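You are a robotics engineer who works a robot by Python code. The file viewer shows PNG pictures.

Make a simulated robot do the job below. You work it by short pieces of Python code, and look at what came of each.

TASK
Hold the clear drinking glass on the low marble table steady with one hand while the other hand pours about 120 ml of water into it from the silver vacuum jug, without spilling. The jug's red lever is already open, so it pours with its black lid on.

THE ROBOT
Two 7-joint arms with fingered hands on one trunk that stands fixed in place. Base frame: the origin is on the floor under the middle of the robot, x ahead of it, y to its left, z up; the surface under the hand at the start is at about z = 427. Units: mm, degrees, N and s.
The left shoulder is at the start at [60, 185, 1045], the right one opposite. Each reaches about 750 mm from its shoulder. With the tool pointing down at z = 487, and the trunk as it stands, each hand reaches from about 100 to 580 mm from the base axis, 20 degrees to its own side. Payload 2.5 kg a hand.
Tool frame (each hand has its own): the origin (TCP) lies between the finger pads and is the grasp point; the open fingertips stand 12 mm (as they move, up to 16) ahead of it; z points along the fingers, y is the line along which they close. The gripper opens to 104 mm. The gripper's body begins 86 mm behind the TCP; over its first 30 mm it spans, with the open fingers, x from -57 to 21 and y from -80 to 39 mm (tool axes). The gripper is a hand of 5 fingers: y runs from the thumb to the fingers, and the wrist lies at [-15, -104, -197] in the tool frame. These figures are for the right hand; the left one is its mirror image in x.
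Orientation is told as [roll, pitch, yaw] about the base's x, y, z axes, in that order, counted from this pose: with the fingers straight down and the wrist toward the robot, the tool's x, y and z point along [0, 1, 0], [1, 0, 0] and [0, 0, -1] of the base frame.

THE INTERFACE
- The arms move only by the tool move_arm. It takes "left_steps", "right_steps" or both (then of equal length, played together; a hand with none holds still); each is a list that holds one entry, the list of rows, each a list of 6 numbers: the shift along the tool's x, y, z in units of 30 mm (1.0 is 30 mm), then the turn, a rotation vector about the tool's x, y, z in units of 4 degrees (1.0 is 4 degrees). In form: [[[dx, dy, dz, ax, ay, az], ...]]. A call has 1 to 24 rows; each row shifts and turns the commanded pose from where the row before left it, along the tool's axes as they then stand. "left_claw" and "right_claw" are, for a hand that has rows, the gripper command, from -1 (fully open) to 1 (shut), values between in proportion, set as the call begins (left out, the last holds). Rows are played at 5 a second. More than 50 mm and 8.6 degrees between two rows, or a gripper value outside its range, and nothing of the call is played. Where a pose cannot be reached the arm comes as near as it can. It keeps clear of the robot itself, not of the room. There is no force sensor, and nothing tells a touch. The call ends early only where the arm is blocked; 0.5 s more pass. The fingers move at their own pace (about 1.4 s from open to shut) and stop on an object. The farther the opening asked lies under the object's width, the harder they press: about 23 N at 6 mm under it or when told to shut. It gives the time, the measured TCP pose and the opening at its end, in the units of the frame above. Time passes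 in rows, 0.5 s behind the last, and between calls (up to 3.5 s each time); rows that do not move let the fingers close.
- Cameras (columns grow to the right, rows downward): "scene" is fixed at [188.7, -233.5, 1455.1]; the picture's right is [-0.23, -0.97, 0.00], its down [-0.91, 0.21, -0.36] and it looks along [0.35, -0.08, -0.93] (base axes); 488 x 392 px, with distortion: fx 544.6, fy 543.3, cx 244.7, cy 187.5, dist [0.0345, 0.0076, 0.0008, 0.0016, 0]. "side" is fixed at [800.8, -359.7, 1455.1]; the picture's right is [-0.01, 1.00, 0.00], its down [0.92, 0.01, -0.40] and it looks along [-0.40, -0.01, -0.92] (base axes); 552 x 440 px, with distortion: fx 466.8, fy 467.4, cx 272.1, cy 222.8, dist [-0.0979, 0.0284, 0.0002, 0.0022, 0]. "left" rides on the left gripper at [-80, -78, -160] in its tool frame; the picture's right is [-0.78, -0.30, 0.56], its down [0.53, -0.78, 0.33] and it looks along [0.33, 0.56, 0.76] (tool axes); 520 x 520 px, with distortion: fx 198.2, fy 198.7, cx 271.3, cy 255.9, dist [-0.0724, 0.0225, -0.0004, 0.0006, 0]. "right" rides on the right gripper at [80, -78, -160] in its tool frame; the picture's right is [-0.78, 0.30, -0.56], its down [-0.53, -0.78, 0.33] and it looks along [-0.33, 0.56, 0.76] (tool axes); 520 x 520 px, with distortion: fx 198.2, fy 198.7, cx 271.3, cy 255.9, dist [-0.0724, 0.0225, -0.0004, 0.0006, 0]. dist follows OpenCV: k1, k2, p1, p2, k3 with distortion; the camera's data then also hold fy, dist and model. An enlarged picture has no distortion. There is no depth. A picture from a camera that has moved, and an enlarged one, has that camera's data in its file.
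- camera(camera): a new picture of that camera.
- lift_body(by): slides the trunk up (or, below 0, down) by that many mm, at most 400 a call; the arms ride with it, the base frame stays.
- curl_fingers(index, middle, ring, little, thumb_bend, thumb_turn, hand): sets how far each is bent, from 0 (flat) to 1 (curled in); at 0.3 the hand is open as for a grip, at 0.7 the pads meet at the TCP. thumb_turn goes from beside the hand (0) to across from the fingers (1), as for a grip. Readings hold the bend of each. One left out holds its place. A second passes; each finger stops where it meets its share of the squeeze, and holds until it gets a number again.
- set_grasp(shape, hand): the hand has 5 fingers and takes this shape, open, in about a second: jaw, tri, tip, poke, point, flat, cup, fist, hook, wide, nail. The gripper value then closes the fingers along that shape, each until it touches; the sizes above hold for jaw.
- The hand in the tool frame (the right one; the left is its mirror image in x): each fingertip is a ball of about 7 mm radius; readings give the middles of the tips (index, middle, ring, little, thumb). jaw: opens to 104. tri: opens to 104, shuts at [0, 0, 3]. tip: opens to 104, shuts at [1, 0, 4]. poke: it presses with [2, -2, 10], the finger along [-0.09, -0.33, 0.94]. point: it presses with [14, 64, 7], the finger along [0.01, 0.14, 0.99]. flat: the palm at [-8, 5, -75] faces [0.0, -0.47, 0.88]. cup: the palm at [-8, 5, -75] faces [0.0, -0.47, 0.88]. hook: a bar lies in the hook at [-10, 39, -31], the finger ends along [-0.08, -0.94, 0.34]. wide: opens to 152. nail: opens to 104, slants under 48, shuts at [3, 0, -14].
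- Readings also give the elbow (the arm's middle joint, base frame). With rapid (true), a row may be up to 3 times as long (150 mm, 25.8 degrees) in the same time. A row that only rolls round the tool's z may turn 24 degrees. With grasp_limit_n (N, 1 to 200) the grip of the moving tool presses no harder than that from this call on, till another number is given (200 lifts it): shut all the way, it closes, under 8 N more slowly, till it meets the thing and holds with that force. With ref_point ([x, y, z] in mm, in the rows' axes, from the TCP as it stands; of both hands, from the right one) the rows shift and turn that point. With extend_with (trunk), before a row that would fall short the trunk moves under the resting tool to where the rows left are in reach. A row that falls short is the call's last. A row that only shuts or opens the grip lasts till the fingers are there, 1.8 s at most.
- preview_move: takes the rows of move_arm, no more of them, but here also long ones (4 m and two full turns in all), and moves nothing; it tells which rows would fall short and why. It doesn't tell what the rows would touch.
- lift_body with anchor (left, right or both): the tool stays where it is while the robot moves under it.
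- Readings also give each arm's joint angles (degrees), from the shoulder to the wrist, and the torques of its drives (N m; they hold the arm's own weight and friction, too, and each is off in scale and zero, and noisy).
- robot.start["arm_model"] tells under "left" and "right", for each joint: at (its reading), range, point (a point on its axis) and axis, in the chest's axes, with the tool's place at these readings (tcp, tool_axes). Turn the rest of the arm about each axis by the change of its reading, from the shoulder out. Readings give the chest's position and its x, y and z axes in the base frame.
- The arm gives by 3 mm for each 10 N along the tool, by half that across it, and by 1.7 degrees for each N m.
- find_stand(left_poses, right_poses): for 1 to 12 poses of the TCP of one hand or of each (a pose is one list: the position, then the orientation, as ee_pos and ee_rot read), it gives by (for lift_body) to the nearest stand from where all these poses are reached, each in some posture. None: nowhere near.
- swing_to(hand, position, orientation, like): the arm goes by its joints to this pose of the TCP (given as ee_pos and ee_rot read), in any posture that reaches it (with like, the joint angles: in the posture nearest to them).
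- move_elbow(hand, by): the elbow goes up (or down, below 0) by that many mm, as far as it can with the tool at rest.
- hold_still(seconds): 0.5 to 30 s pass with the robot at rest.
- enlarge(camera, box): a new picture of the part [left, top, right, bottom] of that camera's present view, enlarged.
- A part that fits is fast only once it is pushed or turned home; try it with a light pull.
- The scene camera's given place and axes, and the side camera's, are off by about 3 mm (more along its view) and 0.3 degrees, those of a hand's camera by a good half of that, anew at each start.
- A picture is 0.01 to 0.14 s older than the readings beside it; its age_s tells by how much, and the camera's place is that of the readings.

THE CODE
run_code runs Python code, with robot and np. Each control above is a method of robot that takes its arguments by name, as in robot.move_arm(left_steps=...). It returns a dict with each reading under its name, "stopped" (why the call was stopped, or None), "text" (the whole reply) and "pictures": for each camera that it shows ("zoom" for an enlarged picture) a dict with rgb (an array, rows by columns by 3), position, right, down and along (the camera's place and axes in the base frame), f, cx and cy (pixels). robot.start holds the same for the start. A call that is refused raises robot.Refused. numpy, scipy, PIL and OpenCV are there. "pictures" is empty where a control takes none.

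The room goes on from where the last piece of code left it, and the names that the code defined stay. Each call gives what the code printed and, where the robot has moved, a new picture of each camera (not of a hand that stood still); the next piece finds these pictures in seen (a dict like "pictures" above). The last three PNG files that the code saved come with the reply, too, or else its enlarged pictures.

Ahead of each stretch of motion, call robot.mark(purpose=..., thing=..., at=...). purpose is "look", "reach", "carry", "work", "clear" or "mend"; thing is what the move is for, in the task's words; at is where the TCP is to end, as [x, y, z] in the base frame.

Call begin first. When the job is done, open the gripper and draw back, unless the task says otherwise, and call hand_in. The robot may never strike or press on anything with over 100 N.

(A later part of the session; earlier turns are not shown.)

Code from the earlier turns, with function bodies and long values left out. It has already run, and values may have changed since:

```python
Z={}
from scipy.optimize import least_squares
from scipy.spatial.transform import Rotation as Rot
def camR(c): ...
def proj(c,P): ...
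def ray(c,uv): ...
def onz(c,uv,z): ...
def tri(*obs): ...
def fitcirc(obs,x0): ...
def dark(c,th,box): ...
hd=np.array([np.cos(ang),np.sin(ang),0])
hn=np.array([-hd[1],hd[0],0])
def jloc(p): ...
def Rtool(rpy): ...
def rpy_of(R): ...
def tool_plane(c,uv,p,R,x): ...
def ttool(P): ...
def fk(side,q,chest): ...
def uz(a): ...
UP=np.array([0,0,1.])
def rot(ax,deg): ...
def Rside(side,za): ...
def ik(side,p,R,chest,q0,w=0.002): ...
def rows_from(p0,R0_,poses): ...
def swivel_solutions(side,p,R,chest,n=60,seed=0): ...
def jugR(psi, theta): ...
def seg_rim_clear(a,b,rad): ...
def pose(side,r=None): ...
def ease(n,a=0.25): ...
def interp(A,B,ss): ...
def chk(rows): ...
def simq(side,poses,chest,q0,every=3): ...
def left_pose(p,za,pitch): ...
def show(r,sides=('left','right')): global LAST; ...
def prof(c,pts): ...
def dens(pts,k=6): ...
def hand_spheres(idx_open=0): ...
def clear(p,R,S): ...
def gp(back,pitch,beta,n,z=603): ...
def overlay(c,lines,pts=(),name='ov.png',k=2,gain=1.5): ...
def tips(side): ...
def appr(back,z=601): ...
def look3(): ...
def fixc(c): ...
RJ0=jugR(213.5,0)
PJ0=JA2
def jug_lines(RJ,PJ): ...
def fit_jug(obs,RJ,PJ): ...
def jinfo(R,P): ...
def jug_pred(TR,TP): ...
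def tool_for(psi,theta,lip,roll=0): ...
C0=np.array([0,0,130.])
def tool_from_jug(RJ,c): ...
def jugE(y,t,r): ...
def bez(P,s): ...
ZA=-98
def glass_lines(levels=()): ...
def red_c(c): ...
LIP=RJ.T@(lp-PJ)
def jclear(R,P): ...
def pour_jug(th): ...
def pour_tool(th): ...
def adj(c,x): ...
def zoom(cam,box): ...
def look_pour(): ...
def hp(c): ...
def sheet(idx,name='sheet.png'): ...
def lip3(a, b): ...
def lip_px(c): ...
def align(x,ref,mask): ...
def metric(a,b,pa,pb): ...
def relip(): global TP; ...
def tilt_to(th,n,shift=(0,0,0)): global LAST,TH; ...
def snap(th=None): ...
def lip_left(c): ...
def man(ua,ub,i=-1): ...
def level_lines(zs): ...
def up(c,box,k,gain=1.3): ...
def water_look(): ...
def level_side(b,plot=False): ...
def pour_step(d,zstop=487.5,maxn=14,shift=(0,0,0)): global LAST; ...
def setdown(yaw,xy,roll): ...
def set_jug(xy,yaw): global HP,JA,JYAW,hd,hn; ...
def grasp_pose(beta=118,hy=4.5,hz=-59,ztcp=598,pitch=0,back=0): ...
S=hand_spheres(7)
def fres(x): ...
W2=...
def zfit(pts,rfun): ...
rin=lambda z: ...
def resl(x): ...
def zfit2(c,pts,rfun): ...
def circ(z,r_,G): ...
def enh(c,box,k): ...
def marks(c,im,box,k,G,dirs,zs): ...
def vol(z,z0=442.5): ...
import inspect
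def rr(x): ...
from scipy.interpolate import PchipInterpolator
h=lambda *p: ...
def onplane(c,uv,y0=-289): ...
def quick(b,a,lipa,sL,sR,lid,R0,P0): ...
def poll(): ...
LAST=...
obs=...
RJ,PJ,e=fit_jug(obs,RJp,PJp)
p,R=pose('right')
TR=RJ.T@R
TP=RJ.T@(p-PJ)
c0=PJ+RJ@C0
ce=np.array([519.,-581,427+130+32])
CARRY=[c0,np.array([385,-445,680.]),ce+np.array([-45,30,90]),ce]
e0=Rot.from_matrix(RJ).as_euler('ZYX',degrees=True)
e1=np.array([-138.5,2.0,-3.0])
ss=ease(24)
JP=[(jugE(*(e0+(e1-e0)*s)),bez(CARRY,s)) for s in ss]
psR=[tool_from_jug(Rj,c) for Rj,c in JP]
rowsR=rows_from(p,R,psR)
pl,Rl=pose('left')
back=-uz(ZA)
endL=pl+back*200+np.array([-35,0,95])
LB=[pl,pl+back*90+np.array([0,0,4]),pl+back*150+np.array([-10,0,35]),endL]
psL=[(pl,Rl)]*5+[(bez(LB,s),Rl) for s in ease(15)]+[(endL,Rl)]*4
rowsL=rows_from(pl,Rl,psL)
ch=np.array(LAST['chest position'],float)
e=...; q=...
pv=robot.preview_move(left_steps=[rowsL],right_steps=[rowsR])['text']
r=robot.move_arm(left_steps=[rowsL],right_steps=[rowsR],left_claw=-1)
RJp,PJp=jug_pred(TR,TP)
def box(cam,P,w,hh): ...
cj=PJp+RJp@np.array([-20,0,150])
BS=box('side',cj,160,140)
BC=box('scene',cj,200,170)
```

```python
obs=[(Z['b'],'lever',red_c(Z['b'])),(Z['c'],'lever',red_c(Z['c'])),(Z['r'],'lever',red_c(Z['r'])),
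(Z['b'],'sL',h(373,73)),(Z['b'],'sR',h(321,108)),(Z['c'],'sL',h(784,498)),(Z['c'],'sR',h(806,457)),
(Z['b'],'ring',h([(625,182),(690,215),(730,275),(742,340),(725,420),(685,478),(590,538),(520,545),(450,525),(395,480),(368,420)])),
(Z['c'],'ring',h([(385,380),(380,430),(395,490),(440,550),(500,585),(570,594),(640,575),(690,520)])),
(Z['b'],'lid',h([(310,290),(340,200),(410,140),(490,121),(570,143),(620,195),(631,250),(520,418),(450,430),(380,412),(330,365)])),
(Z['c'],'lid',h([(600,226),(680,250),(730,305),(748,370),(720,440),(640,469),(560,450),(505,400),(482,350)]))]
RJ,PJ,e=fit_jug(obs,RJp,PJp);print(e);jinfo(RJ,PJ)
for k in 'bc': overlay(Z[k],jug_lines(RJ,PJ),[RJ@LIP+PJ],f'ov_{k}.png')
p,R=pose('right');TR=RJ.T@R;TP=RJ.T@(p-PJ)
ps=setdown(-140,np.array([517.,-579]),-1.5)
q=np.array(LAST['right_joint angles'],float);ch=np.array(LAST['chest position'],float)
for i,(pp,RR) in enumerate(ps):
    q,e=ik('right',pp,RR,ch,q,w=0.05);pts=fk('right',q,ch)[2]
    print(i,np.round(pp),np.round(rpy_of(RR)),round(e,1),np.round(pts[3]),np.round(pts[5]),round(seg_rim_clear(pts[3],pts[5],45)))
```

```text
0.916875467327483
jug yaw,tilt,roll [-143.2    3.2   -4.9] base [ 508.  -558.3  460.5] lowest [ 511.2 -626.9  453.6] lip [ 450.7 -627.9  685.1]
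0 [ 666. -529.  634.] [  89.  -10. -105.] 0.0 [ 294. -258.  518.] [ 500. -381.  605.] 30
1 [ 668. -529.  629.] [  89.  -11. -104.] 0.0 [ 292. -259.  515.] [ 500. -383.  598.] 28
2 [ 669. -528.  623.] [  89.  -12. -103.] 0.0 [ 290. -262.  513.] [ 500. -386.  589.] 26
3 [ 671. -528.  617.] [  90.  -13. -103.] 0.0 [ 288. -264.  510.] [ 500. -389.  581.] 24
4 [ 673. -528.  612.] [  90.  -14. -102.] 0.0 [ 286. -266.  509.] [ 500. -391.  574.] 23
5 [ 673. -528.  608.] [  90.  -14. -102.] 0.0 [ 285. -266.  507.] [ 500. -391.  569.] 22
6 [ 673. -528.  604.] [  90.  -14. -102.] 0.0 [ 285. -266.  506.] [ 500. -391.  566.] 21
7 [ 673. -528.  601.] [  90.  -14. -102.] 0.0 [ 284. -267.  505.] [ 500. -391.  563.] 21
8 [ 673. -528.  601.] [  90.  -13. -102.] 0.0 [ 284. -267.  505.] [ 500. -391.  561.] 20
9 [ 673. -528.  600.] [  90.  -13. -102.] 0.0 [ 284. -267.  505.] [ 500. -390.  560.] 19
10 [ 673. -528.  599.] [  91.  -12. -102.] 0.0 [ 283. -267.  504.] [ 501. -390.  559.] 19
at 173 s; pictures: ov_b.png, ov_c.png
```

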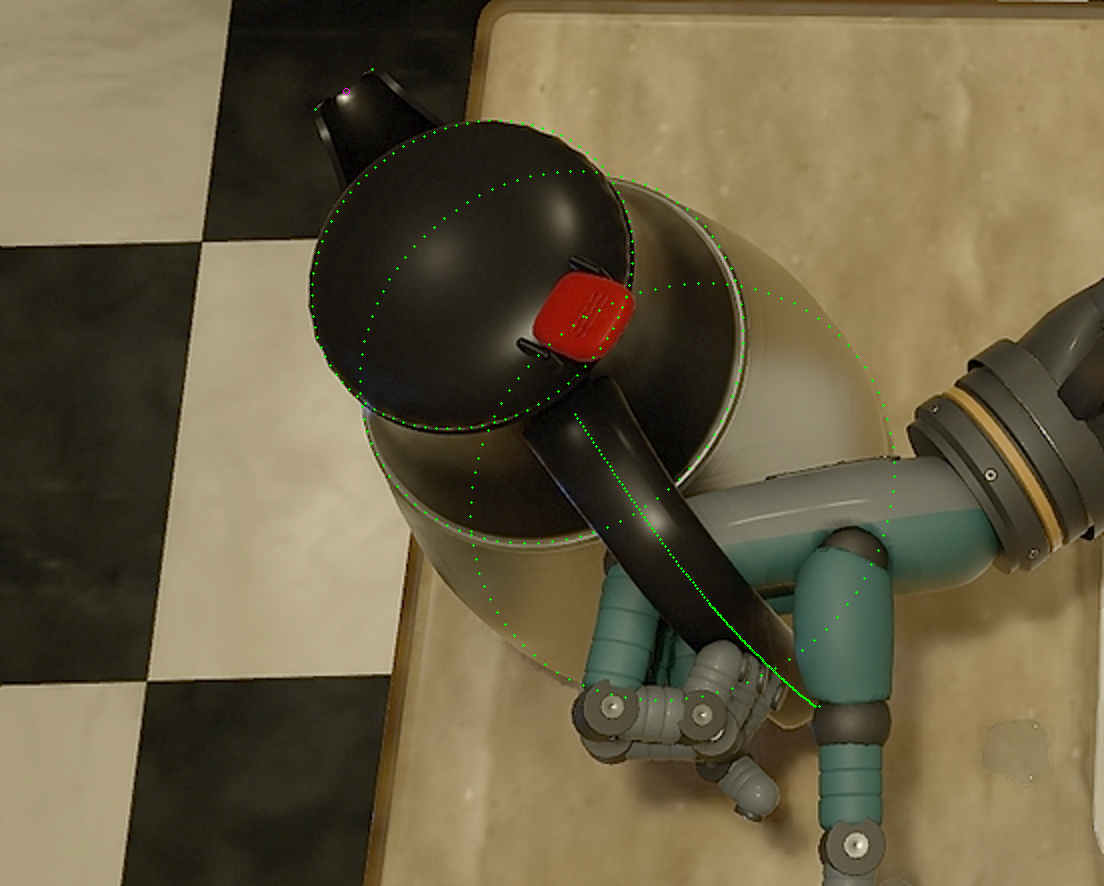

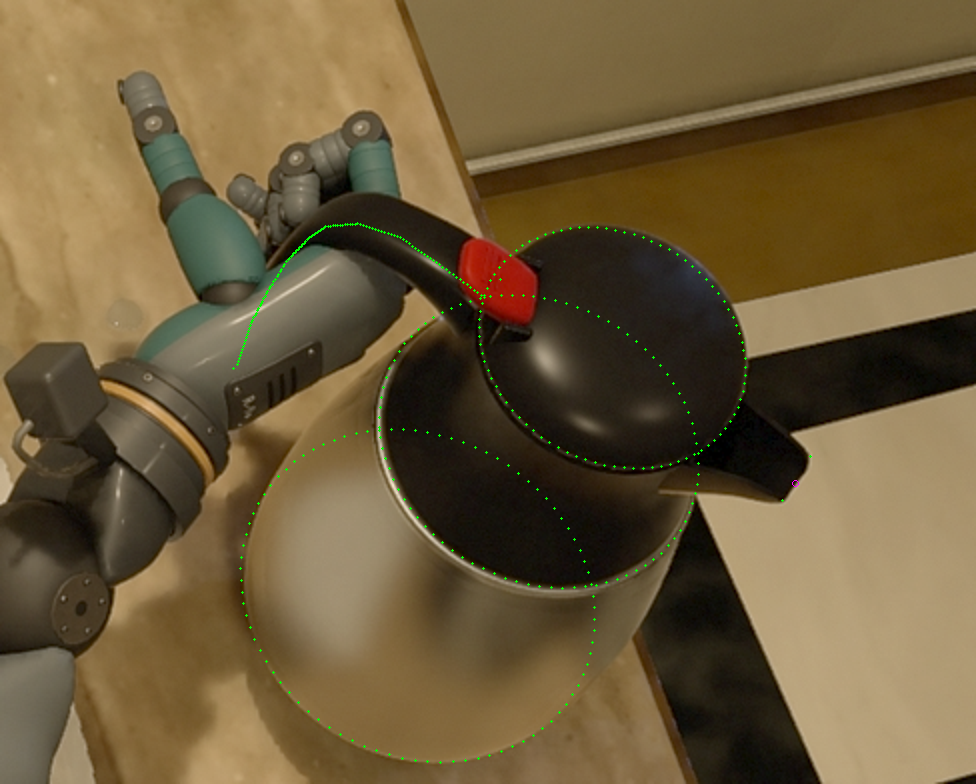

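```python
ps=setdown(-139,np.array([517.,-580]),-2.0)
ps[-2]=(ps[-2][0]-UP*0.8,ps[-2][1]);ps[-1]=(ps[-1][0]-UP*2,ps[-1][1])
q=np.array(LAST['right_joint angles'],float)
for i,(pp,RR) in enumerate(ps):
    q,e=ik('right',pp,RR,ch,q,w=0.05);pts=fk('right',q,ch)[2]
print(np.round(pp),np.round(rpy_of(RR)),round(seg_rim_clear(pts[3],pts[5],45)))
rows=rows_from(*pose('right'),ps);print(chk(rows))
robot.mark(purpose="carry",thing="silver vacuum jug",at=[float(v) for v in ps[-1][0]])
r=robot.move_arm(right_steps=[rows]);show(r,('right',))
RJp,PJp=jug_pred(TR,TP);jinfo(RJp,PJp)
Z['r']=zoom('right',[270,50,520,300]);print('lever',red_c(Z['r']))
Z['b']=zoom('side',BS);Z['c']=zoom('scene',BC)
Rf=jugE(-139,0,0);Pf=np.array([517,-580,427.])
for k in 'bc': overlay(Z[k],jug_lines(Rf,Pf),[Rf@LIP+Pf],f'ov_{k}.png')
```

```text
[ 673. -527.  596.] [  90.  -12. -101.] 21
(np.float64(6.4), np.float64(1.4), 11)
t 176.2 stopped None chest [2.5, -0.9, 637.7]
right [672.7, -526.9, 600.9] [88.9, -13.3, -101.0] w 67.2 q [55.2, 15.0, 26.8, 54.1, -68.3, -18.8, 129.1] elb [282.8, -266.7, 504.1]
   tq [13.08, 5.65, -0.95, 4.98, -1.06, 0.61, -0.94] bend [0.99, 1.0, 0.97, 0.83, 0.33, 0.99] tips [[3.2, -2.1, -56.6], [-9.5, -6.7, -57.0], [-24.5, -12.5, -56.9], [-27.9, -22.6, -28.2], [0.1, -60.4, 1.4]]
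jug yaw,tilt,roll [-139.2    0.3   -2.4] base [ 515.8 -578.2  429.6] lowest [ 557.2 -633.3  426.7] lip [ 465.9 -636.7  659. ]
lever [104.1  87.2]
at 178 s; pictures: scene, right, side, ov_b.png, ov_c.png
```

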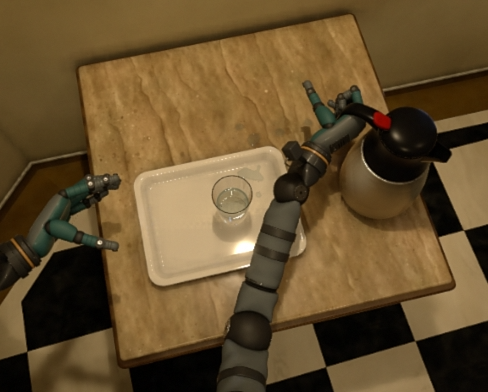

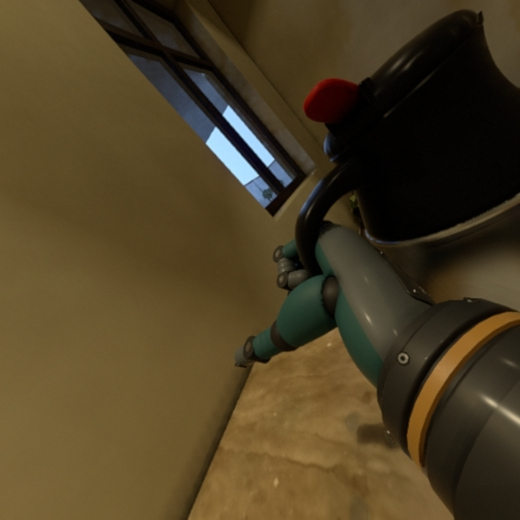

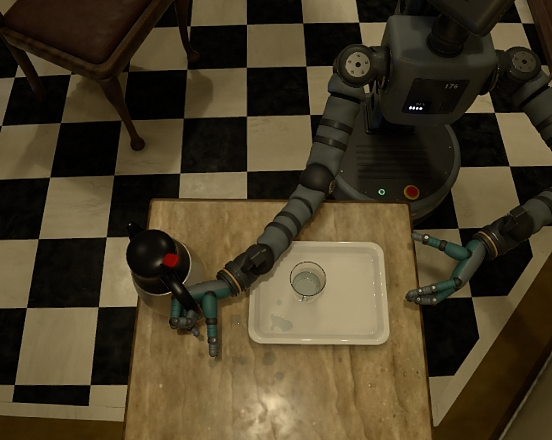

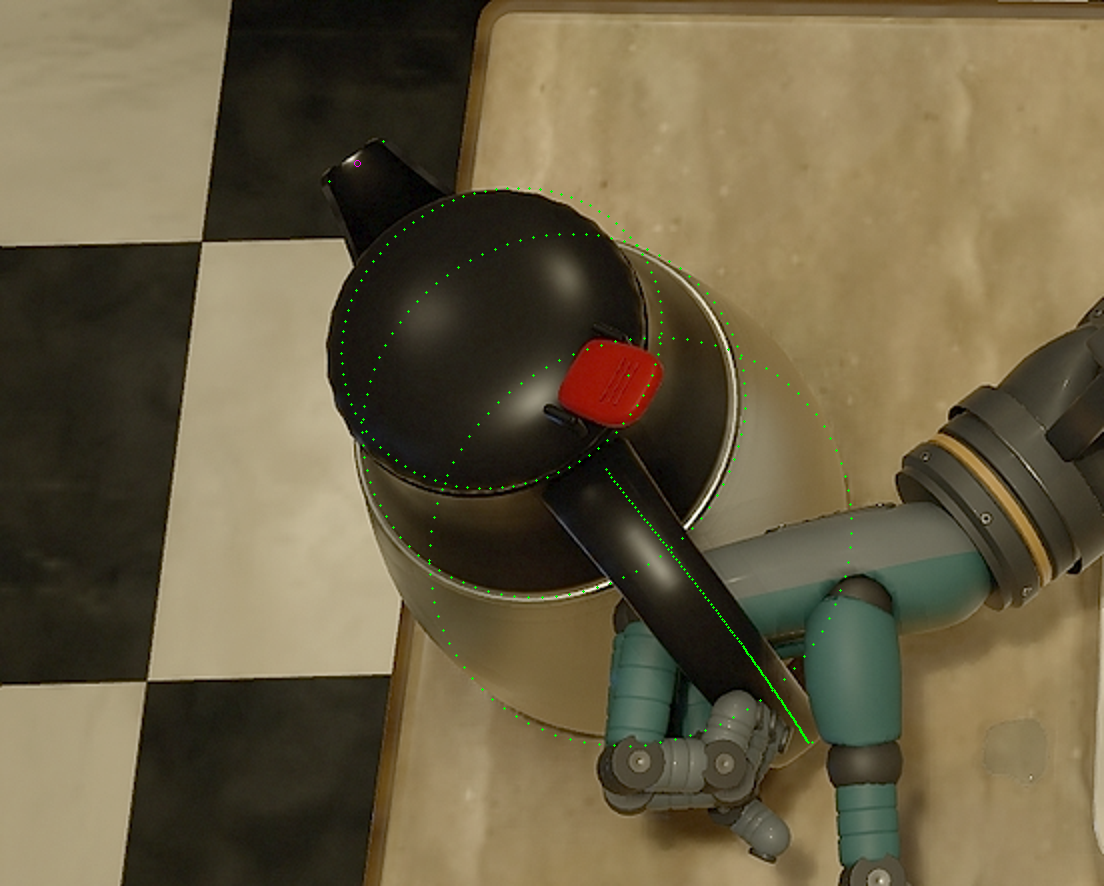

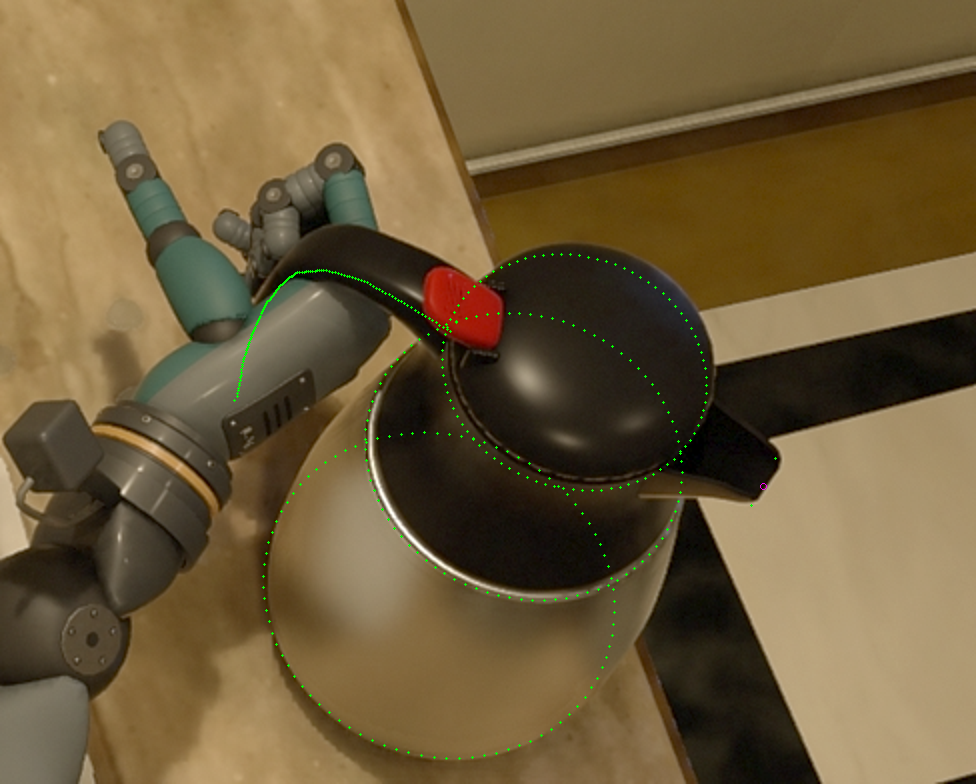

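```python
obs=[(Z['b'],'lever',red_c(Z['b'])),(Z['c'],'lever',red_c(Z['c'])),(Z['r'],'lever',red_c(Z['r'])),
(Z['b'],'sL',h(380,141)),(Z['b'],'sR',h(326,180)),(Z['c'],'sL',h(757,498)),(Z['c'],'sR',h(779,456)),
(Z['b'],'ring',h([(625,245),(690,282),(725,340),(734,400),(722,470),(690,522),(605,585),(530,598),(450,580),(390,530),(358,460)])),
(Z['c'],'ring',h([(378,395),(370,440),(385,500),(430,555),(490,590),(550,598),(620,580),(672,525)])),
(Z['b'],'lid',h([(328,360),(355,265),(430,205),(510,189),(585,212),(635,265),(647,320),(540,483),(470,494),(400,475),(350,430)])),
(Z['c'],'lid',h([(570,244),(645,265),(697,320),(714,380),(685,450),(605,481),(530,462),(475,415),(452,365)]))]
RJ,PJ,e=fit_jug(obs,Rf,Pf);print(e);jinfo(RJ,PJ)
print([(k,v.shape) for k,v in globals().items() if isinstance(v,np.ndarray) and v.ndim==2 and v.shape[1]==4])
print(W2)
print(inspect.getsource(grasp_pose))
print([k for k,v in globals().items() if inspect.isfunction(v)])
```

```text
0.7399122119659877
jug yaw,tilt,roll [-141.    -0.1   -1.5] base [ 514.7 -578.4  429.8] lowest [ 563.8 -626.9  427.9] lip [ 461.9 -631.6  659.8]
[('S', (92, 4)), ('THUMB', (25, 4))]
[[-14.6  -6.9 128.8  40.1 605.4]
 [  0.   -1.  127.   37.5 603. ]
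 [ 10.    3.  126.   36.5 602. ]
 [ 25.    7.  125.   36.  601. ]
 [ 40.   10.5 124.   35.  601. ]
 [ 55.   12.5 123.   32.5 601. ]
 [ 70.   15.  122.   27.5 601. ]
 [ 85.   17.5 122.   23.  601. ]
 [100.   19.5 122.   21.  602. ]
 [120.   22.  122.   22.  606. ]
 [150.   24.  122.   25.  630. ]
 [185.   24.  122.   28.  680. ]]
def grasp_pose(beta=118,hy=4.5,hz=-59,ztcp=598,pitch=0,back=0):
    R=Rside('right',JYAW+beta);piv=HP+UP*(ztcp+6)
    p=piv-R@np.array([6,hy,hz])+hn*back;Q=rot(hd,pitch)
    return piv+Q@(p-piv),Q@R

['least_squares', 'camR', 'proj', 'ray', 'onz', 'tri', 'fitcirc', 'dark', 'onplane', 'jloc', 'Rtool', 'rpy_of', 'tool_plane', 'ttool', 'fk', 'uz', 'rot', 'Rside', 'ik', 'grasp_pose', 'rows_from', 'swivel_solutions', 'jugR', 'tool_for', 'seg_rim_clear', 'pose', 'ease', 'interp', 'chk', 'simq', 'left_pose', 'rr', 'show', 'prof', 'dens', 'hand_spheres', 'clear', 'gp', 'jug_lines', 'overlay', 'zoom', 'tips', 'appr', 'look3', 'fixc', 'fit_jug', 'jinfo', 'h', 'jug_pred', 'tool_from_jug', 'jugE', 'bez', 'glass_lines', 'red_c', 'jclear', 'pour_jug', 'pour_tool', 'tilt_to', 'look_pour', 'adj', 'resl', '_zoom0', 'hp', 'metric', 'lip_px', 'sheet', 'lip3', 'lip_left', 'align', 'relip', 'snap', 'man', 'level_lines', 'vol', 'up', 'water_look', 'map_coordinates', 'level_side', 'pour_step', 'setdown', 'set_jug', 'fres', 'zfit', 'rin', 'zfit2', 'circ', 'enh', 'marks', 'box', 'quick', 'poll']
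at 178 s; pictures: none, as the robot has not moved
```

```python
set_jug(np.array([515.5,-579.5]),-141)
cur=pose('right');s=least_squares(fres,[-14,-7,128,40,603]);print(s.x,np.round(s.fun,1));print(clear(*cur,S))
robot.mark(purpose="clear",thing="silver vacuum jug",at=[float(v) for v in cur[0]])
r=robot.curl_fingers(index=0.24,middle=0.3,ring=0.3,little=0.3,hand="right");show(r,('right',))
if max(r['right_bend'][:4])>0.36:
    r=robot.hold_still(seconds=1.2);show(r,('right',))
Z['r']=zoom('right',[270,50,520,300]);print('lever',red_c(Z['r']))
Z['b']=zoom('side',BS);Z['c']=zoom('scene',BC)
for k in 'bc': overlay(Z[k],jug_lines(RJ,PJ),[RJ@LIP+PJ],f'ov_{k}.png')
```

```text
[-20.1  -7.8 130.6  41.8 593. ] [ -0.    0.   -0.   23.7 -29.2   5.1]
(np.float64(-1.447703150391245), np.float64(-5.966058285119674))
t 179.5 stopped None chest [2.2, -0.9, 637.6]
right [675.9, -528.8, 596.7] [90.1, -12.1, -101.2] w 57.2 q [56.2, 14.8, 28.2, 51.0, -76.8, -17.2, 137.9] elb [285.8, -264.0, 507.0]
   tq [13.15, 2.63, -1.18, 3.88, -0.23, 0.68, -0.14] bend [0.86, 0.84, 0.83, 0.71, 0.33, 0.99] tips [[8.2, 0.8, -36.8], [-10.4, -2.1, -32.1], [-27.3, -4.9, -31.8], [-35.2, 5.3, -11.0], [0.1, -60.4, 1.4]]
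t 180.9 stopped None chest [2.1, -0.9, 637.6]
right [676.0, -528.7, 596.4] [90.0, -12.2, -101.2] w 64.9 q [56.2, 14.8, 28.2, 51.0, -76.6, -17.1, 137.7] elb [285.8, -264.0, 507.0]
   tq [12.86, 2.01, -1.47, 4.05, -0.26, 0.79, -0.15] bend [0.72, 0.51, 0.53, 0.35, 0.34, 0.98] tips [[5.1, 17.4, -15.8], [-11.8, 37.1, -6.3], [-27.1, 32.8, -8.1], [-42.3, 52.8, -17.1], [0.3, -59.2, 2.0]]
lever [93.6 50. ]
at 182 s; pictures: scene, right, side, ov_b.png, ov_c.png
```

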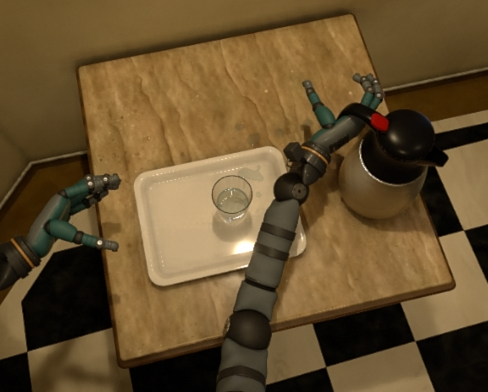

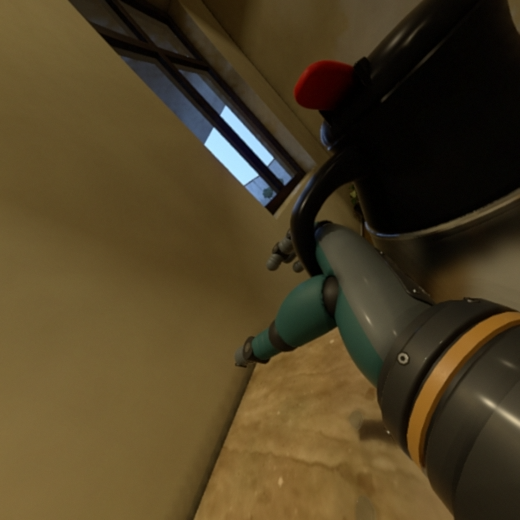

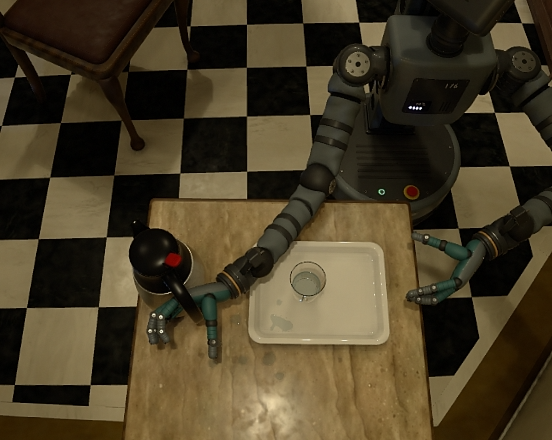

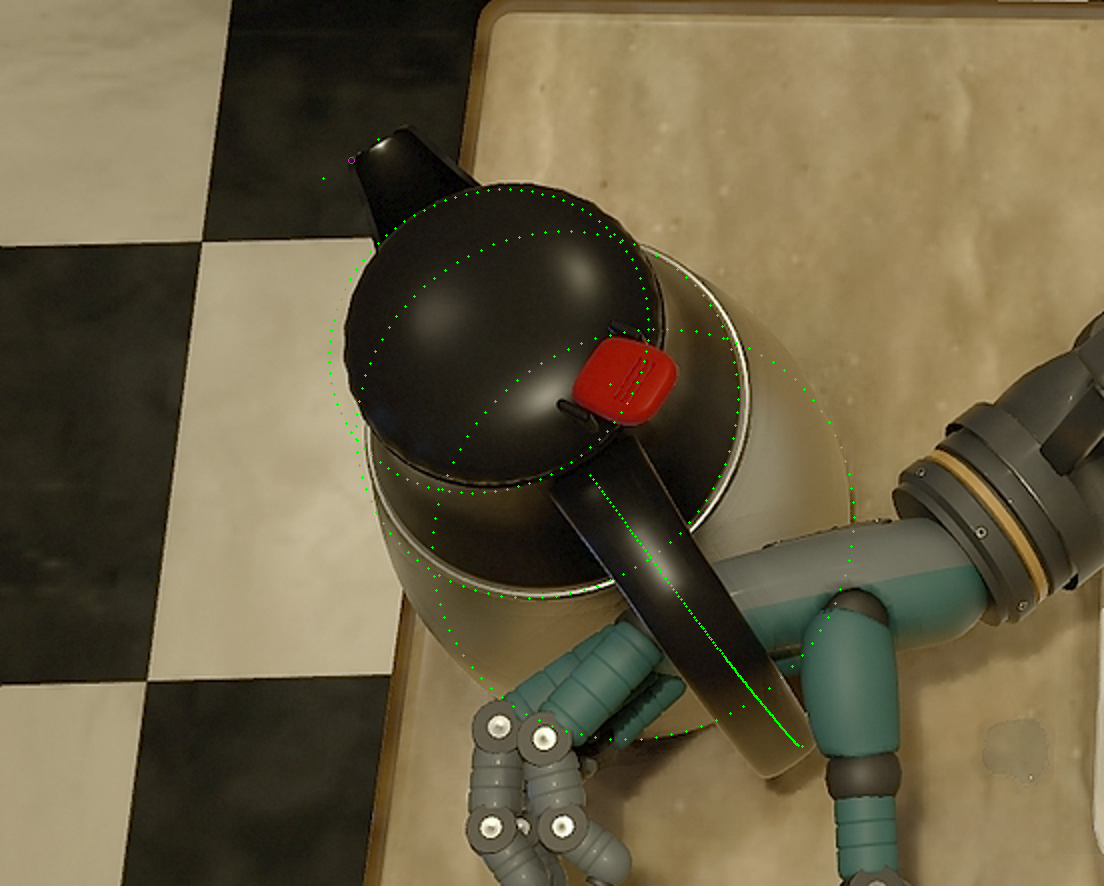

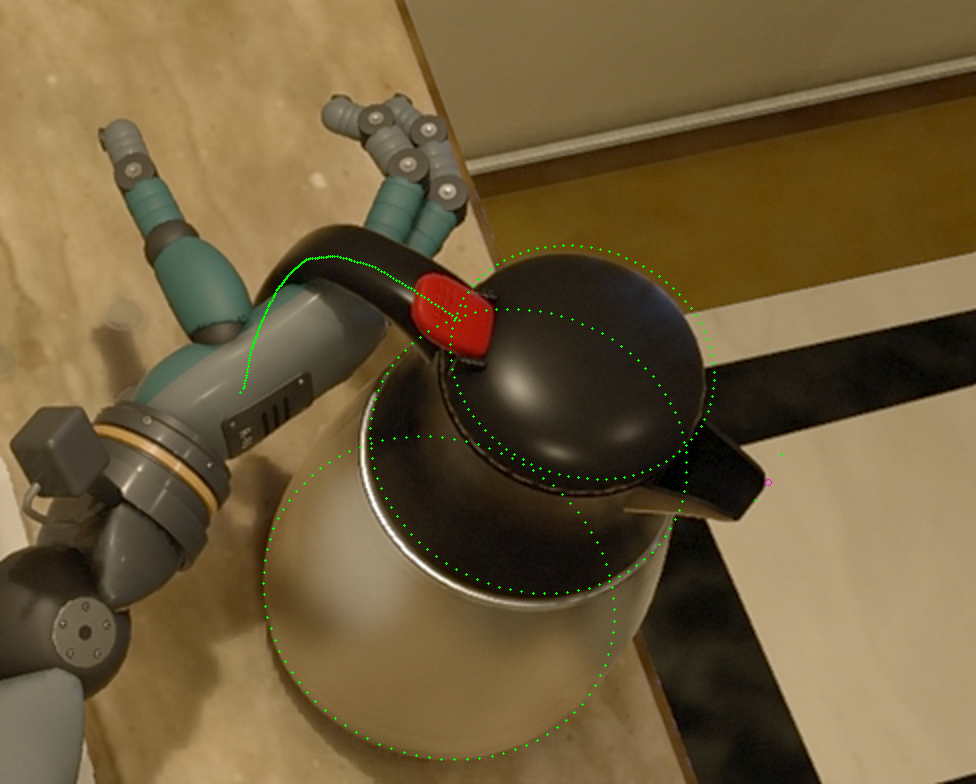

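```python
pv=robot.preview_move(right_steps=[[[0,0,0,0,0,0]]]);print(pv['text'])
import re,ast
tipsW=np.array(ast.literal_eval(re.search(r'\(base frame\): (\[\[.*\]\])',pv['text']).group(1)));p,R=pose('right');print(np.round((tipsW-p)@R))
Z['r']=zoom('right',[270,30,520,280])
Z['b']=zoom('side',[BS[0],BS[1]+10,BS[2],BS[3]+10]);Z['c']=zoom('scene',BC)
Rf=jugE(-144,0,0);Pf=np.array([515,-578,427.])
for k in 'bc': overlay(Z[k],jug_lines(Rf,Pf),[Rf@LIP+Pf],f'ov_{k}.png')
```

```text
every row is in reach
right fingertips at the last pose, as now bent (base frame): [[668.0, -581.0, 616.0], [668.0, -588.0, 599.0], [663.0, -591.0, 582.0], [644.0, -589.0, 567.0], [688.0, -472.0, 585.0]]
[[  8.  56.   2.]
 [-10.  59.   4.]
 [-28.  59.  -1.]
 [-43.  58. -20.]
 [  1. -59.   1.]]
at 185 s; pictures: scene, right, side, ov_b.png, ov_c.png
```

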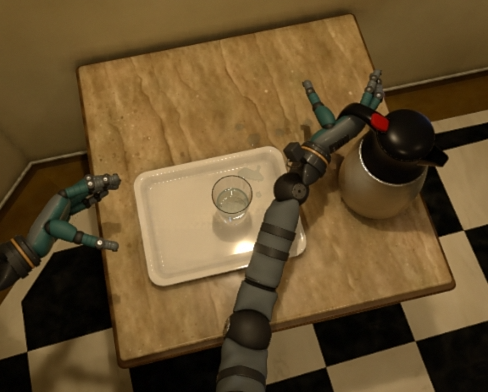

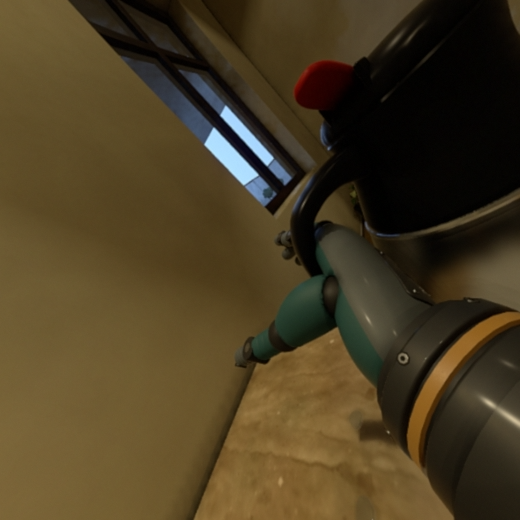

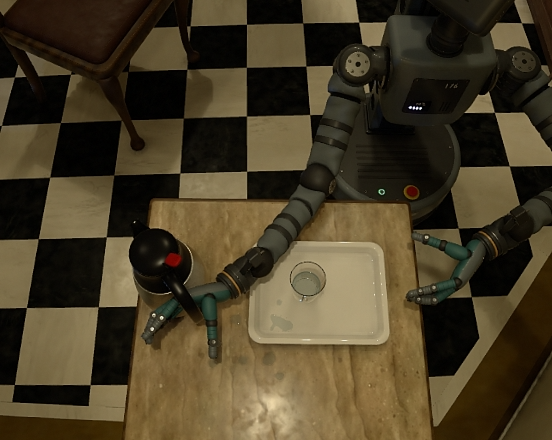

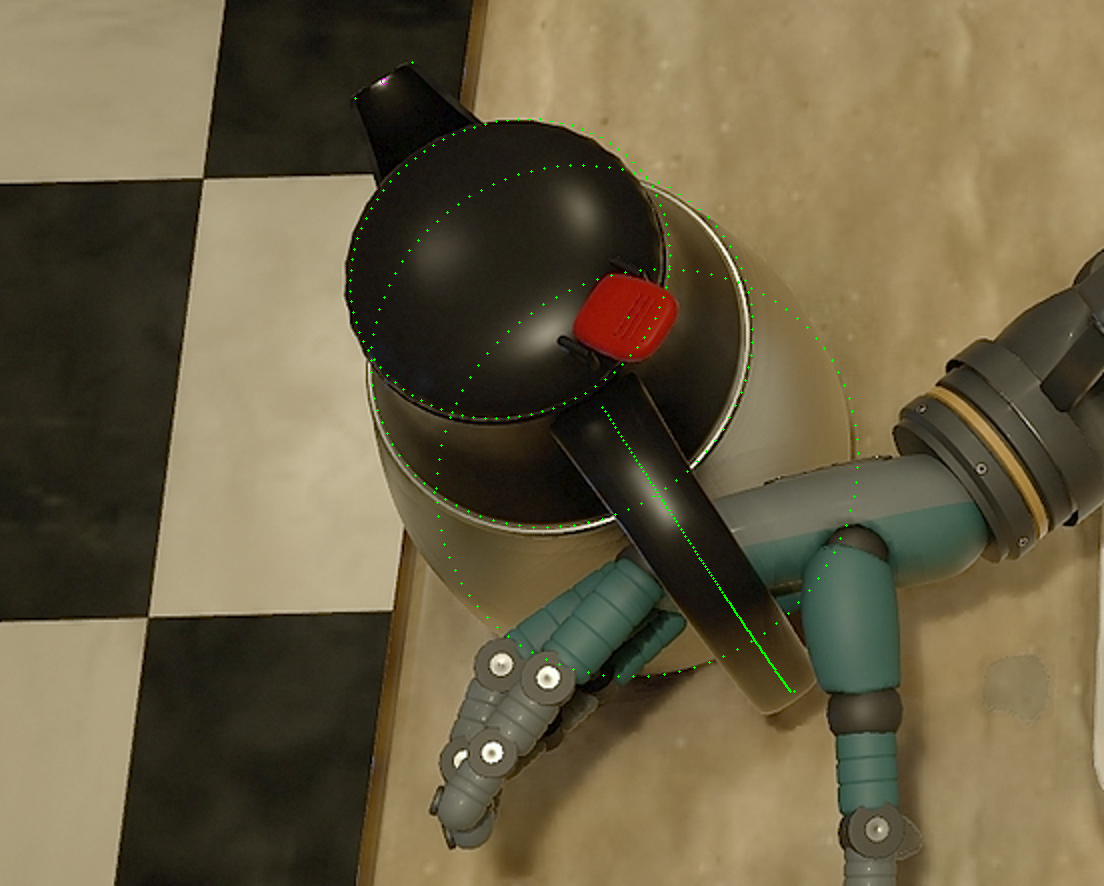

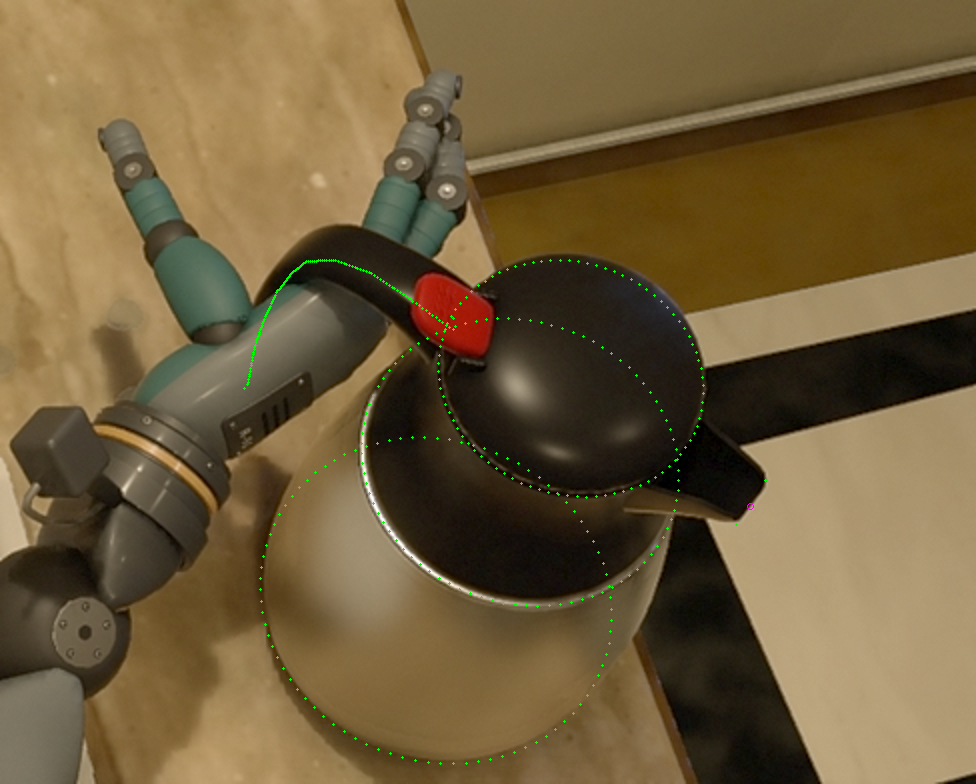

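```python
set_jug(np.array([515.7,-578.8]),-144)
cur=pose('right');s=least_squares(fres,[-14,-7,128,40,603]);X0=s.x;print(X0,np.round(s.fun,1));print(clear(*cur,S))
p0,R0g=gp(*X0);resid=Rot.from_matrix(cur[1]@R0g.T).as_rotvec();print(np.degrees(resid),np.degrees(resid)@hn,np.degrees(resid)@hd)
Wn=np.vstack([X0,W2[1:]]);f=PchipInterpolator(Wn[:,0],Wn[:,1:])
def path(b,k):
    pp,RR=gp(b,*f(b));w=np.clip(1-(b-X0[0])/k,0,1)
    return pp,Rot.from_rotvec(resid*w).as_matrix()@RR
for b in [X0[0],-12,-5,0,10,25,40,55,70,85,100,120,150,185]:
    print(round(b),[np.round(clear(*path(b,k),S),1) for k in (20,40,80,1e4)],np.round(clear(*gp(b,*PchipInterpolator(W2[:,0],W2[:,1:])(b)),S),1))
```

```text
[-18.1  -8.4 133.5  45.6 588.6] [ -0.    0.   -0.   18.1 -24.9   4.5]
(np.float64(-0.6728277406039762), np.float64(-2.0077897256833985))
[-5.2  7.1 -1.3] 8.825290239760882 -1.6099233005132203e-05
-18 [array([-0.7, -2. ]), array([-0.7, -2. ]), array([-0.7, -2. ]), array([-0.7, -2. ])] [ 5.5 -4.1]
-12 [array([ 0.9, -2.5]), array([ 0.5, -3.8]), array([ 0.3, -4.4]), array([ 0.1, -5.1])] [ 4.8 -2.2]
-5 [array([3.9, 0.4]), array([ 3.1, -3.1]), array([ 2.7, -4.9]), array([ 2.5, -6.7])] [4.9 1.6]
0 [array([5.4, 2.3]), array([ 5.4, -2.7]), array([ 5.1, -5.2]), array([ 4.9, -7.6])] [5.4 3.4]
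10 [array([7. , 5.5]), array([6.8, 2.5]), array([ 6.3, -1.3]), array([ 5.5, -4.9])] [7.  5.5]
25 [array([5.9, 5.2]), array([5.9, 5.2]), array([5.4, 1.3]), array([ 5.6, -4. ])] [5.9 5.2]
40 [array([4.5, 3.9]), array([4.5, 3.9]), array([5.2, 1.8]), array([ 6.8, -4. ])] [4.5 3.9]
55 [array([4.9, 5.5]), array([4.9, 5.5]), array([5.2, 4.8]), array([ 8.8, -1.9])] [4.9 5.5]
70 [array([7. , 6.3]), array([7. , 6.3]), array([7. , 6.3]), array([9.4, 0.3])] [7.  6.3]
85 [array([12.6, 10.1]), array([12.6, 10.1]), array([12.6, 10.1]), array([13.2,  3.1])] [12.6 10.1]
100 [array([18.8, 10.9]), array([18.8, 10.9]), array([18.8, 10.9]), array([20.4,  5.4])] [18.8 10.9]
120 [array([30.6, 20. ]), array([30.6, 20. ]), array([30.6, 20. ]), array([30.4, 20.7])] [30.6 20. ]
150 [array([47.8, 49.5]), array([47.8, 49.5]), array([47.8, 49.5]), array([47.6, 54.1])] [47.8 49.5]
185 [array([ 71.4, 107.4]), array([ 71.4, 107.4]), array([ 71.4, 107.4]), array([ 71.5, 112.4])] [ 71.4 107.4]
at 185 s; pictures: none, as the robot has not moved
```

```python
def hand_clear(pp,RR):
    return clear(pp,RR,S)
# free 6-dof waypoints for the first 28 mm, between the present pose and the tried path at back=10
A=cur;B=path(10,20)
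def way(t,x):
    pp,RR=interp(A,B,[t])[0];return pp+x[:3],Rot.from_rotvec(np.radians(x[3:])).as_matrix()@RR
from scipy.optimize import minimize
first=[]
for t in (0.12,0.3,0.52,0.76):
    def cost(x):
        c=hand_clear(*way(t,x));return -min(min(c),4.5)+0.05*np.sum(x**2)/(0.3+2*min(t,1-t))
    s=minimize(cost,np.zeros(6),method='Powell',options=dict(xtol=0.05,ftol=1e-3));first.append(way(t,s.x))
    print(t,np.round(s.x,1),np.round(hand_clear(*way(t,0*s.x)),1),np.round(hand_clear(*first[-1]),1))
bs=[10,20,31,43,55,68,82,97,113,130,148,164,177,185]
ps=first+[path(b,20) for b in bs]
q=np.array(LAST['right_joint angles'],float);ch=np.array(LAST['chest position'],float);prev=cur
for i,(pp,RR) in enumerate(ps):
    q,e=ik('right',pp,RR,ch,q,w=0.05);pts=fk('right',q,ch)[2]
    mid=interp(prev,(pp,RR),[0.5])[0];prev=(pp,RR)
    print(i,np.round(pp),np.round(rpy_of(RR)),round(e,1),'elb',np.round(pts[3]),'wr',np.round(pts[5]),'forearm',round(seg_rim_clear(pts[3],pts[5],45)),'hand',round(seg_rim_clear(pts[5],pp+RR@np.array([-15,-30,-110]),42)),np.round(hand_clear(*mid),1),np.round(hand_clear(pp,RR),1))
rows=rows_from(*cur,ps);print(chk(rows));print(robot.preview_move(right_steps=[rows])['text'][:200])
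```

```text
0.12 [-1.1 -0.2 -0.4  1.  -1.7 -0.6] [-0.3 -1.9] [0. 0.]
0.3 [-1.8  0.9 -0.9  1.  -4.3 -1.7] [ 0.8 -0.8] [3.3 3.3]
0.52 [-0.5  0.1 -0.6  0.3 -1.6 -1.1] [3.2 2.2] [4.5 4.5]
0.76 [-0.2 -0.1 -0.4  0.1 -0.5  0. ] [5.7 3.3] [5.4 4.5]
0 [ 672. -527.  596.] [  91.   -9. -103.] 0.0 elb [ 287. -259.  510.] wr [ 503. -386.  561.] forearm 14 hand 24 [-0.4 -1. ] [0. 0.]
1 [ 668. -524.  597.] [  93.   -6. -105.] 0.0 elb [ 287. -253.  507.] wr [ 506. -374.  559.] forearm 4 hand 12 [1.5 1.4] [3.3 3.3]
2 [ 665. -522.  598.] [  90.   -4. -106.] 0.1 elb [ 290. -243.  508.] wr [ 503. -369.  574.] forearm 6 hand 16 [3.8 3.9] [4.5 4.5]
3 [ 660. -519.  599.] [  89.   -1. -106.] 0.0 elb [ 292. -236.  508.] wr [ 500. -363.  586.] forearm 10 hand 21 [4.9 4.7] [5.4 4.5]
4 [ 655. -516.  600.] [  88.    2. -108.] 0.0 elb [ 296. -227.  511.] wr [ 500. -355.  597.] forearm 13 hand 25 [6.7 4.8] [7.  5.5]
5 [ 649. -508.  599.] [  85.    3. -109.] 0.0 elb [ 297. -217.  509.] wr [ 496. -345.  606.] forearm 17 hand 31 [6.9 5.3] [6.5 5.5]
6 [ 642. -499.  599.] [  83.    5. -110.] 0.0 elb [ 298. -207.  510.] wr [ 491. -335.  617.] forearm 24 hand 40 [5.8 5.1] [5.3 4.3]
7 [ 635. -491.  601.] [  81.    6. -111.] 0.0 elb [ 299. -198.  511.] wr [ 486. -325.  629.] forearm 32 hand 48 [4.6 4. ] [4.5 3.7]
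8 [ 626. -483.  604.] [  79.    7. -112.] 0.0 elb [ 299. -189.  510.] wr [ 481. -316.  637.] forearm 40 hand 53 [4.4 3.8] [4.9 5.5]
9 [ 616. -476.  607.] [  77.    8. -113.] 0.0 elb [ 300. -180.  512.] wr [ 474. -308.  649.] forearm 51 hand 61 [5.3 4.7] [6.5 5.7]
10 [ 604. -468.  612.] [  75.    9. -113.] 0.0 elb [ 301. -171.  514.] wr [ 464. -301.  663.] forearm 65 hand 70 [8.5 7.6] [11.1  9.4]
11 [ 594. -458.  619.] [  74.   10. -113.] 0.0 elb [ 303. -163.  518.] wr [ 455. -293.  678.] forearm 80 hand 79 [14.5 10.3] [17.2 10.6]
12 [ 586. -446.  629.] [  72.   11. -114.] 0.0 elb [ 306. -155.  526.] wr [ 448. -283.  696.] forearm 95 hand 88 [22.3 11.6] [26.9 15.4]
13 [ 578. -433.  645.] [  70.   12. -114.] 0.0 elb [ 309. -147.  538.] wr [ 441. -271.  718.] forearm 113 hand 102 [31.4 20.9] [35.8 28.4]
14 [ 570. -419.  671.] [  69.   12. -114.] 0.0 elb [ 315. -140.  555.] wr [ 434. -259.  747.] forearm 134 hand 126 [41.3 36.6] [46.6 46.9]
15 [ 563. -406.  696.] [  69.   12. -114.] 0.0 elb [ 318. -134.  570.] wr [ 427. -246.  773.] forearm 151 hand 150 [51.6 58.3] [56.9 70.7]
16 [ 557. -396.  721.] [  69.   12. -114.] 0.0 elb [ 321. -131.  587.] wr [ 421. -236.  798.] forearm 165 hand 174 [61.2 81. ] [65.7 92.1]
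17 [ 553. -390.  738.] [  69.   12. -114.] 0.0 elb [ 323. -130.  599.] wr [ 417. -229.  815.] forearm 174 hand 191 [68.5 99.6] [ 71.4 107.4]
(np.float64(30.1), np.float64(4.4), 18)
every row is in reach
right fingertips at the last pose, as now bent (base frame): [[527.0, -451.0, 731.0], [529.0, -440.0, 714.0], [521.0, -433.0, 700.0], [502.0, -420.0, 693.0], [577.0, -336.0, 751.
at 188 s; pictures: scene, side
```

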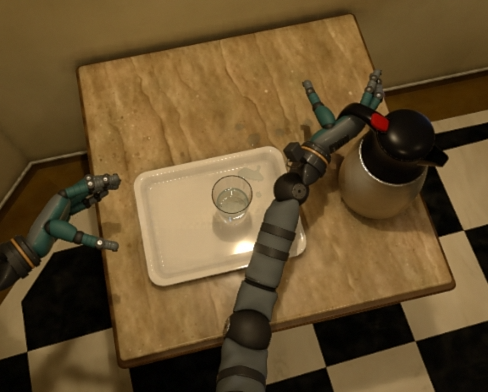

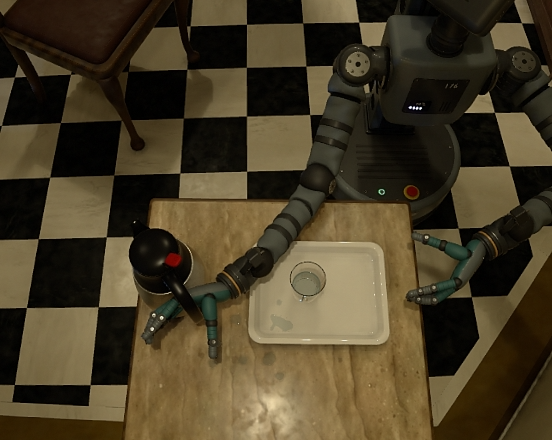

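```python
q0=np.array(LAST['right_joint angles'],float);pts0=fk('right',q0,ch)[2];WL_=cur[1].T@(pts0[5]-fk('right',q0,ch)[0]);print(WL_,seg_rim_clear(pts0[3],pts0[5],45))
def fa(pp,RR):
    w=pp+RR@WL_;el=np.array([287+(w[1]+386)*0.25,-259+(w[1]+386)*1.15,508.]);return seg_rim_clear(el,w,45)
basep=[interp(A,B,[t])[0] for t in (0.12,0.3,0.52,0.76,1.0)]+[path(20,20)]
def wp(i,x): pp,RR=basep[i];return pp+x[:3],Rot.from_rotvec(np.radians(x[3:])).as_matrix()@RR
need=[0,2,3.5,4,4.5,4.5]
def resid_(X):
    X=X.reshape(6,6);r=[]
    for i in range(6):
        P_=wp(i,X[i]);c=hand_clear(*P_);r+=[2*max(0,need[i]-c[0]),2*max(0,need[i]-c[1]),1.0*max(0,19-fa(*P_))]
    Y=np.vstack([np.zeros(6),X,np.zeros(6)]);return np.r_[r,0.35*np.diff(Y,axis=0).ravel()]
s=least_squares(resid_,np.zeros(36),diff_step=None,max_nfev=60);X=s.x.reshape(6,6);print(np.round(X,1))
ps=[wp(i,X[i]) for i in range(6)]+[path(b,20) for b in bs[2:]]
q=q0.copy();prev=cur
for i,(pp,RR) in enumerate(ps[:9]):
    q,e=ik('right',pp,RR,ch,q,w=0.05);pts=fk('right',q,ch)[2]
    mid=interp(prev,(pp,RR),[0.5])[0];prev=(pp,RR)
    print(i,np.round(pp),np.round(rpy_of(RR)),round(e,1),'elb',np.round(pts[3]),'wr',np.round(pts[5]),'forearm',round(seg_rim_clear(pts[3],pts[5],45)),'hand',round(seg_rim_clear(pts[5],pp+RR@np.array([-15,-30,-110]),42)),np.round(hand_clear(*mid),1),np.round(hand_clear(pp,RR),1))
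rows=rows_from(*cur,ps);print(chk(rows))
c=zoom('side',[225,160,355,305]);overlay(c,[np.linspace(pts0[3],pts0[5],30),np.linspace(pts0[3],pts0[5],30)+np.array([0.48,0.88,0])*45]+glass_lines(),[],'ov_b.png')
```

```text
[ -16.7 -104.3 -197.3] 20.78139837742154
[[-0.   0.7 -0.   1.9 -1.2  1.2]
 [ 0.1  1.5  0.1  3.9 -2.1  2.2]
 [ 0.   1.4  0.2  3.9 -1.5  2.6]
 [-0.1  1.   0.3  3.2 -0.8  2.4]
 [-0.1  0.6  0.3  2.3 -0.3  1.9]
 [-0.1  0.3  0.1  1.1 -0.1  1. ]]
0 [ 673. -526.  597.] [  91.   -8. -101.] 0.0 elb [ 287. -259.  509.] wr [ 499. -390.  565.] forearm 20 hand 30 [-0.4 -1. ] [ 0. -0.]
1 [ 670. -523.  598.] [  91.   -4. -101.] 0.1 elb [ 287. -253.  507.] wr [ 497. -384.  573.] forearm 19 hand 29 [0.8 0.8] [1.9 1.9]
2 [ 665. -520.  599.] [  89.   -1. -102.] 0.0 elb [ 288. -247.  506.] wr [ 494. -377.  584.] forearm 19 hand 30 [2.6 2.5] [3.5 3.5]
3 [ 660. -518.  600.] [  88.    2. -104.] 0.0 elb [ 290. -240.  506.] wr [ 493. -369.  594.] forearm 20 hand 32 [3.9 4.9] [4.6 5.1]
4 [ 655. -515.  601.] [  87.    4. -106.] 0.0 elb [ 294. -232.  509.] wr [ 494. -360.  603.] forearm 20 hand 34 [5.8 5.1] [6.5 5.7]
5 [ 649. -508.  599.] [  85.    4. -108.] 0.0 elb [ 294. -223.  507.] wr [ 493. -348.  609.] forearm 21 hand 35 [6.8 6.2] [6.8 6.1]
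6 [ 642. -499.  599.] [  83.    5. -110.] 0.0 elb [ 296. -213.  507.] wr [ 491. -336.  617.] forearm 24 hand 40 [5.9 5.4] [5.3 4.3]
7 [ 635. -491.  601.] [  81.    6. -111.] 0.0 elb [ 297. -204.  507.] wr [ 486. -325.  629.] forearm 32 hand 48 [4.6 4. ] [4.5 3.7]
8 [ 626. -483.  604.] [  79.    7. -112.] 0.0 elb [ 297. -195.  507.] wr [ 481. -316.  637.] forearm 40 hand 53 [4.4 3.8] [4.9 5.5]
(np.float64(30.1), np.float64(4.7), 18)
at 190 s; pictures: ov_b.png
```

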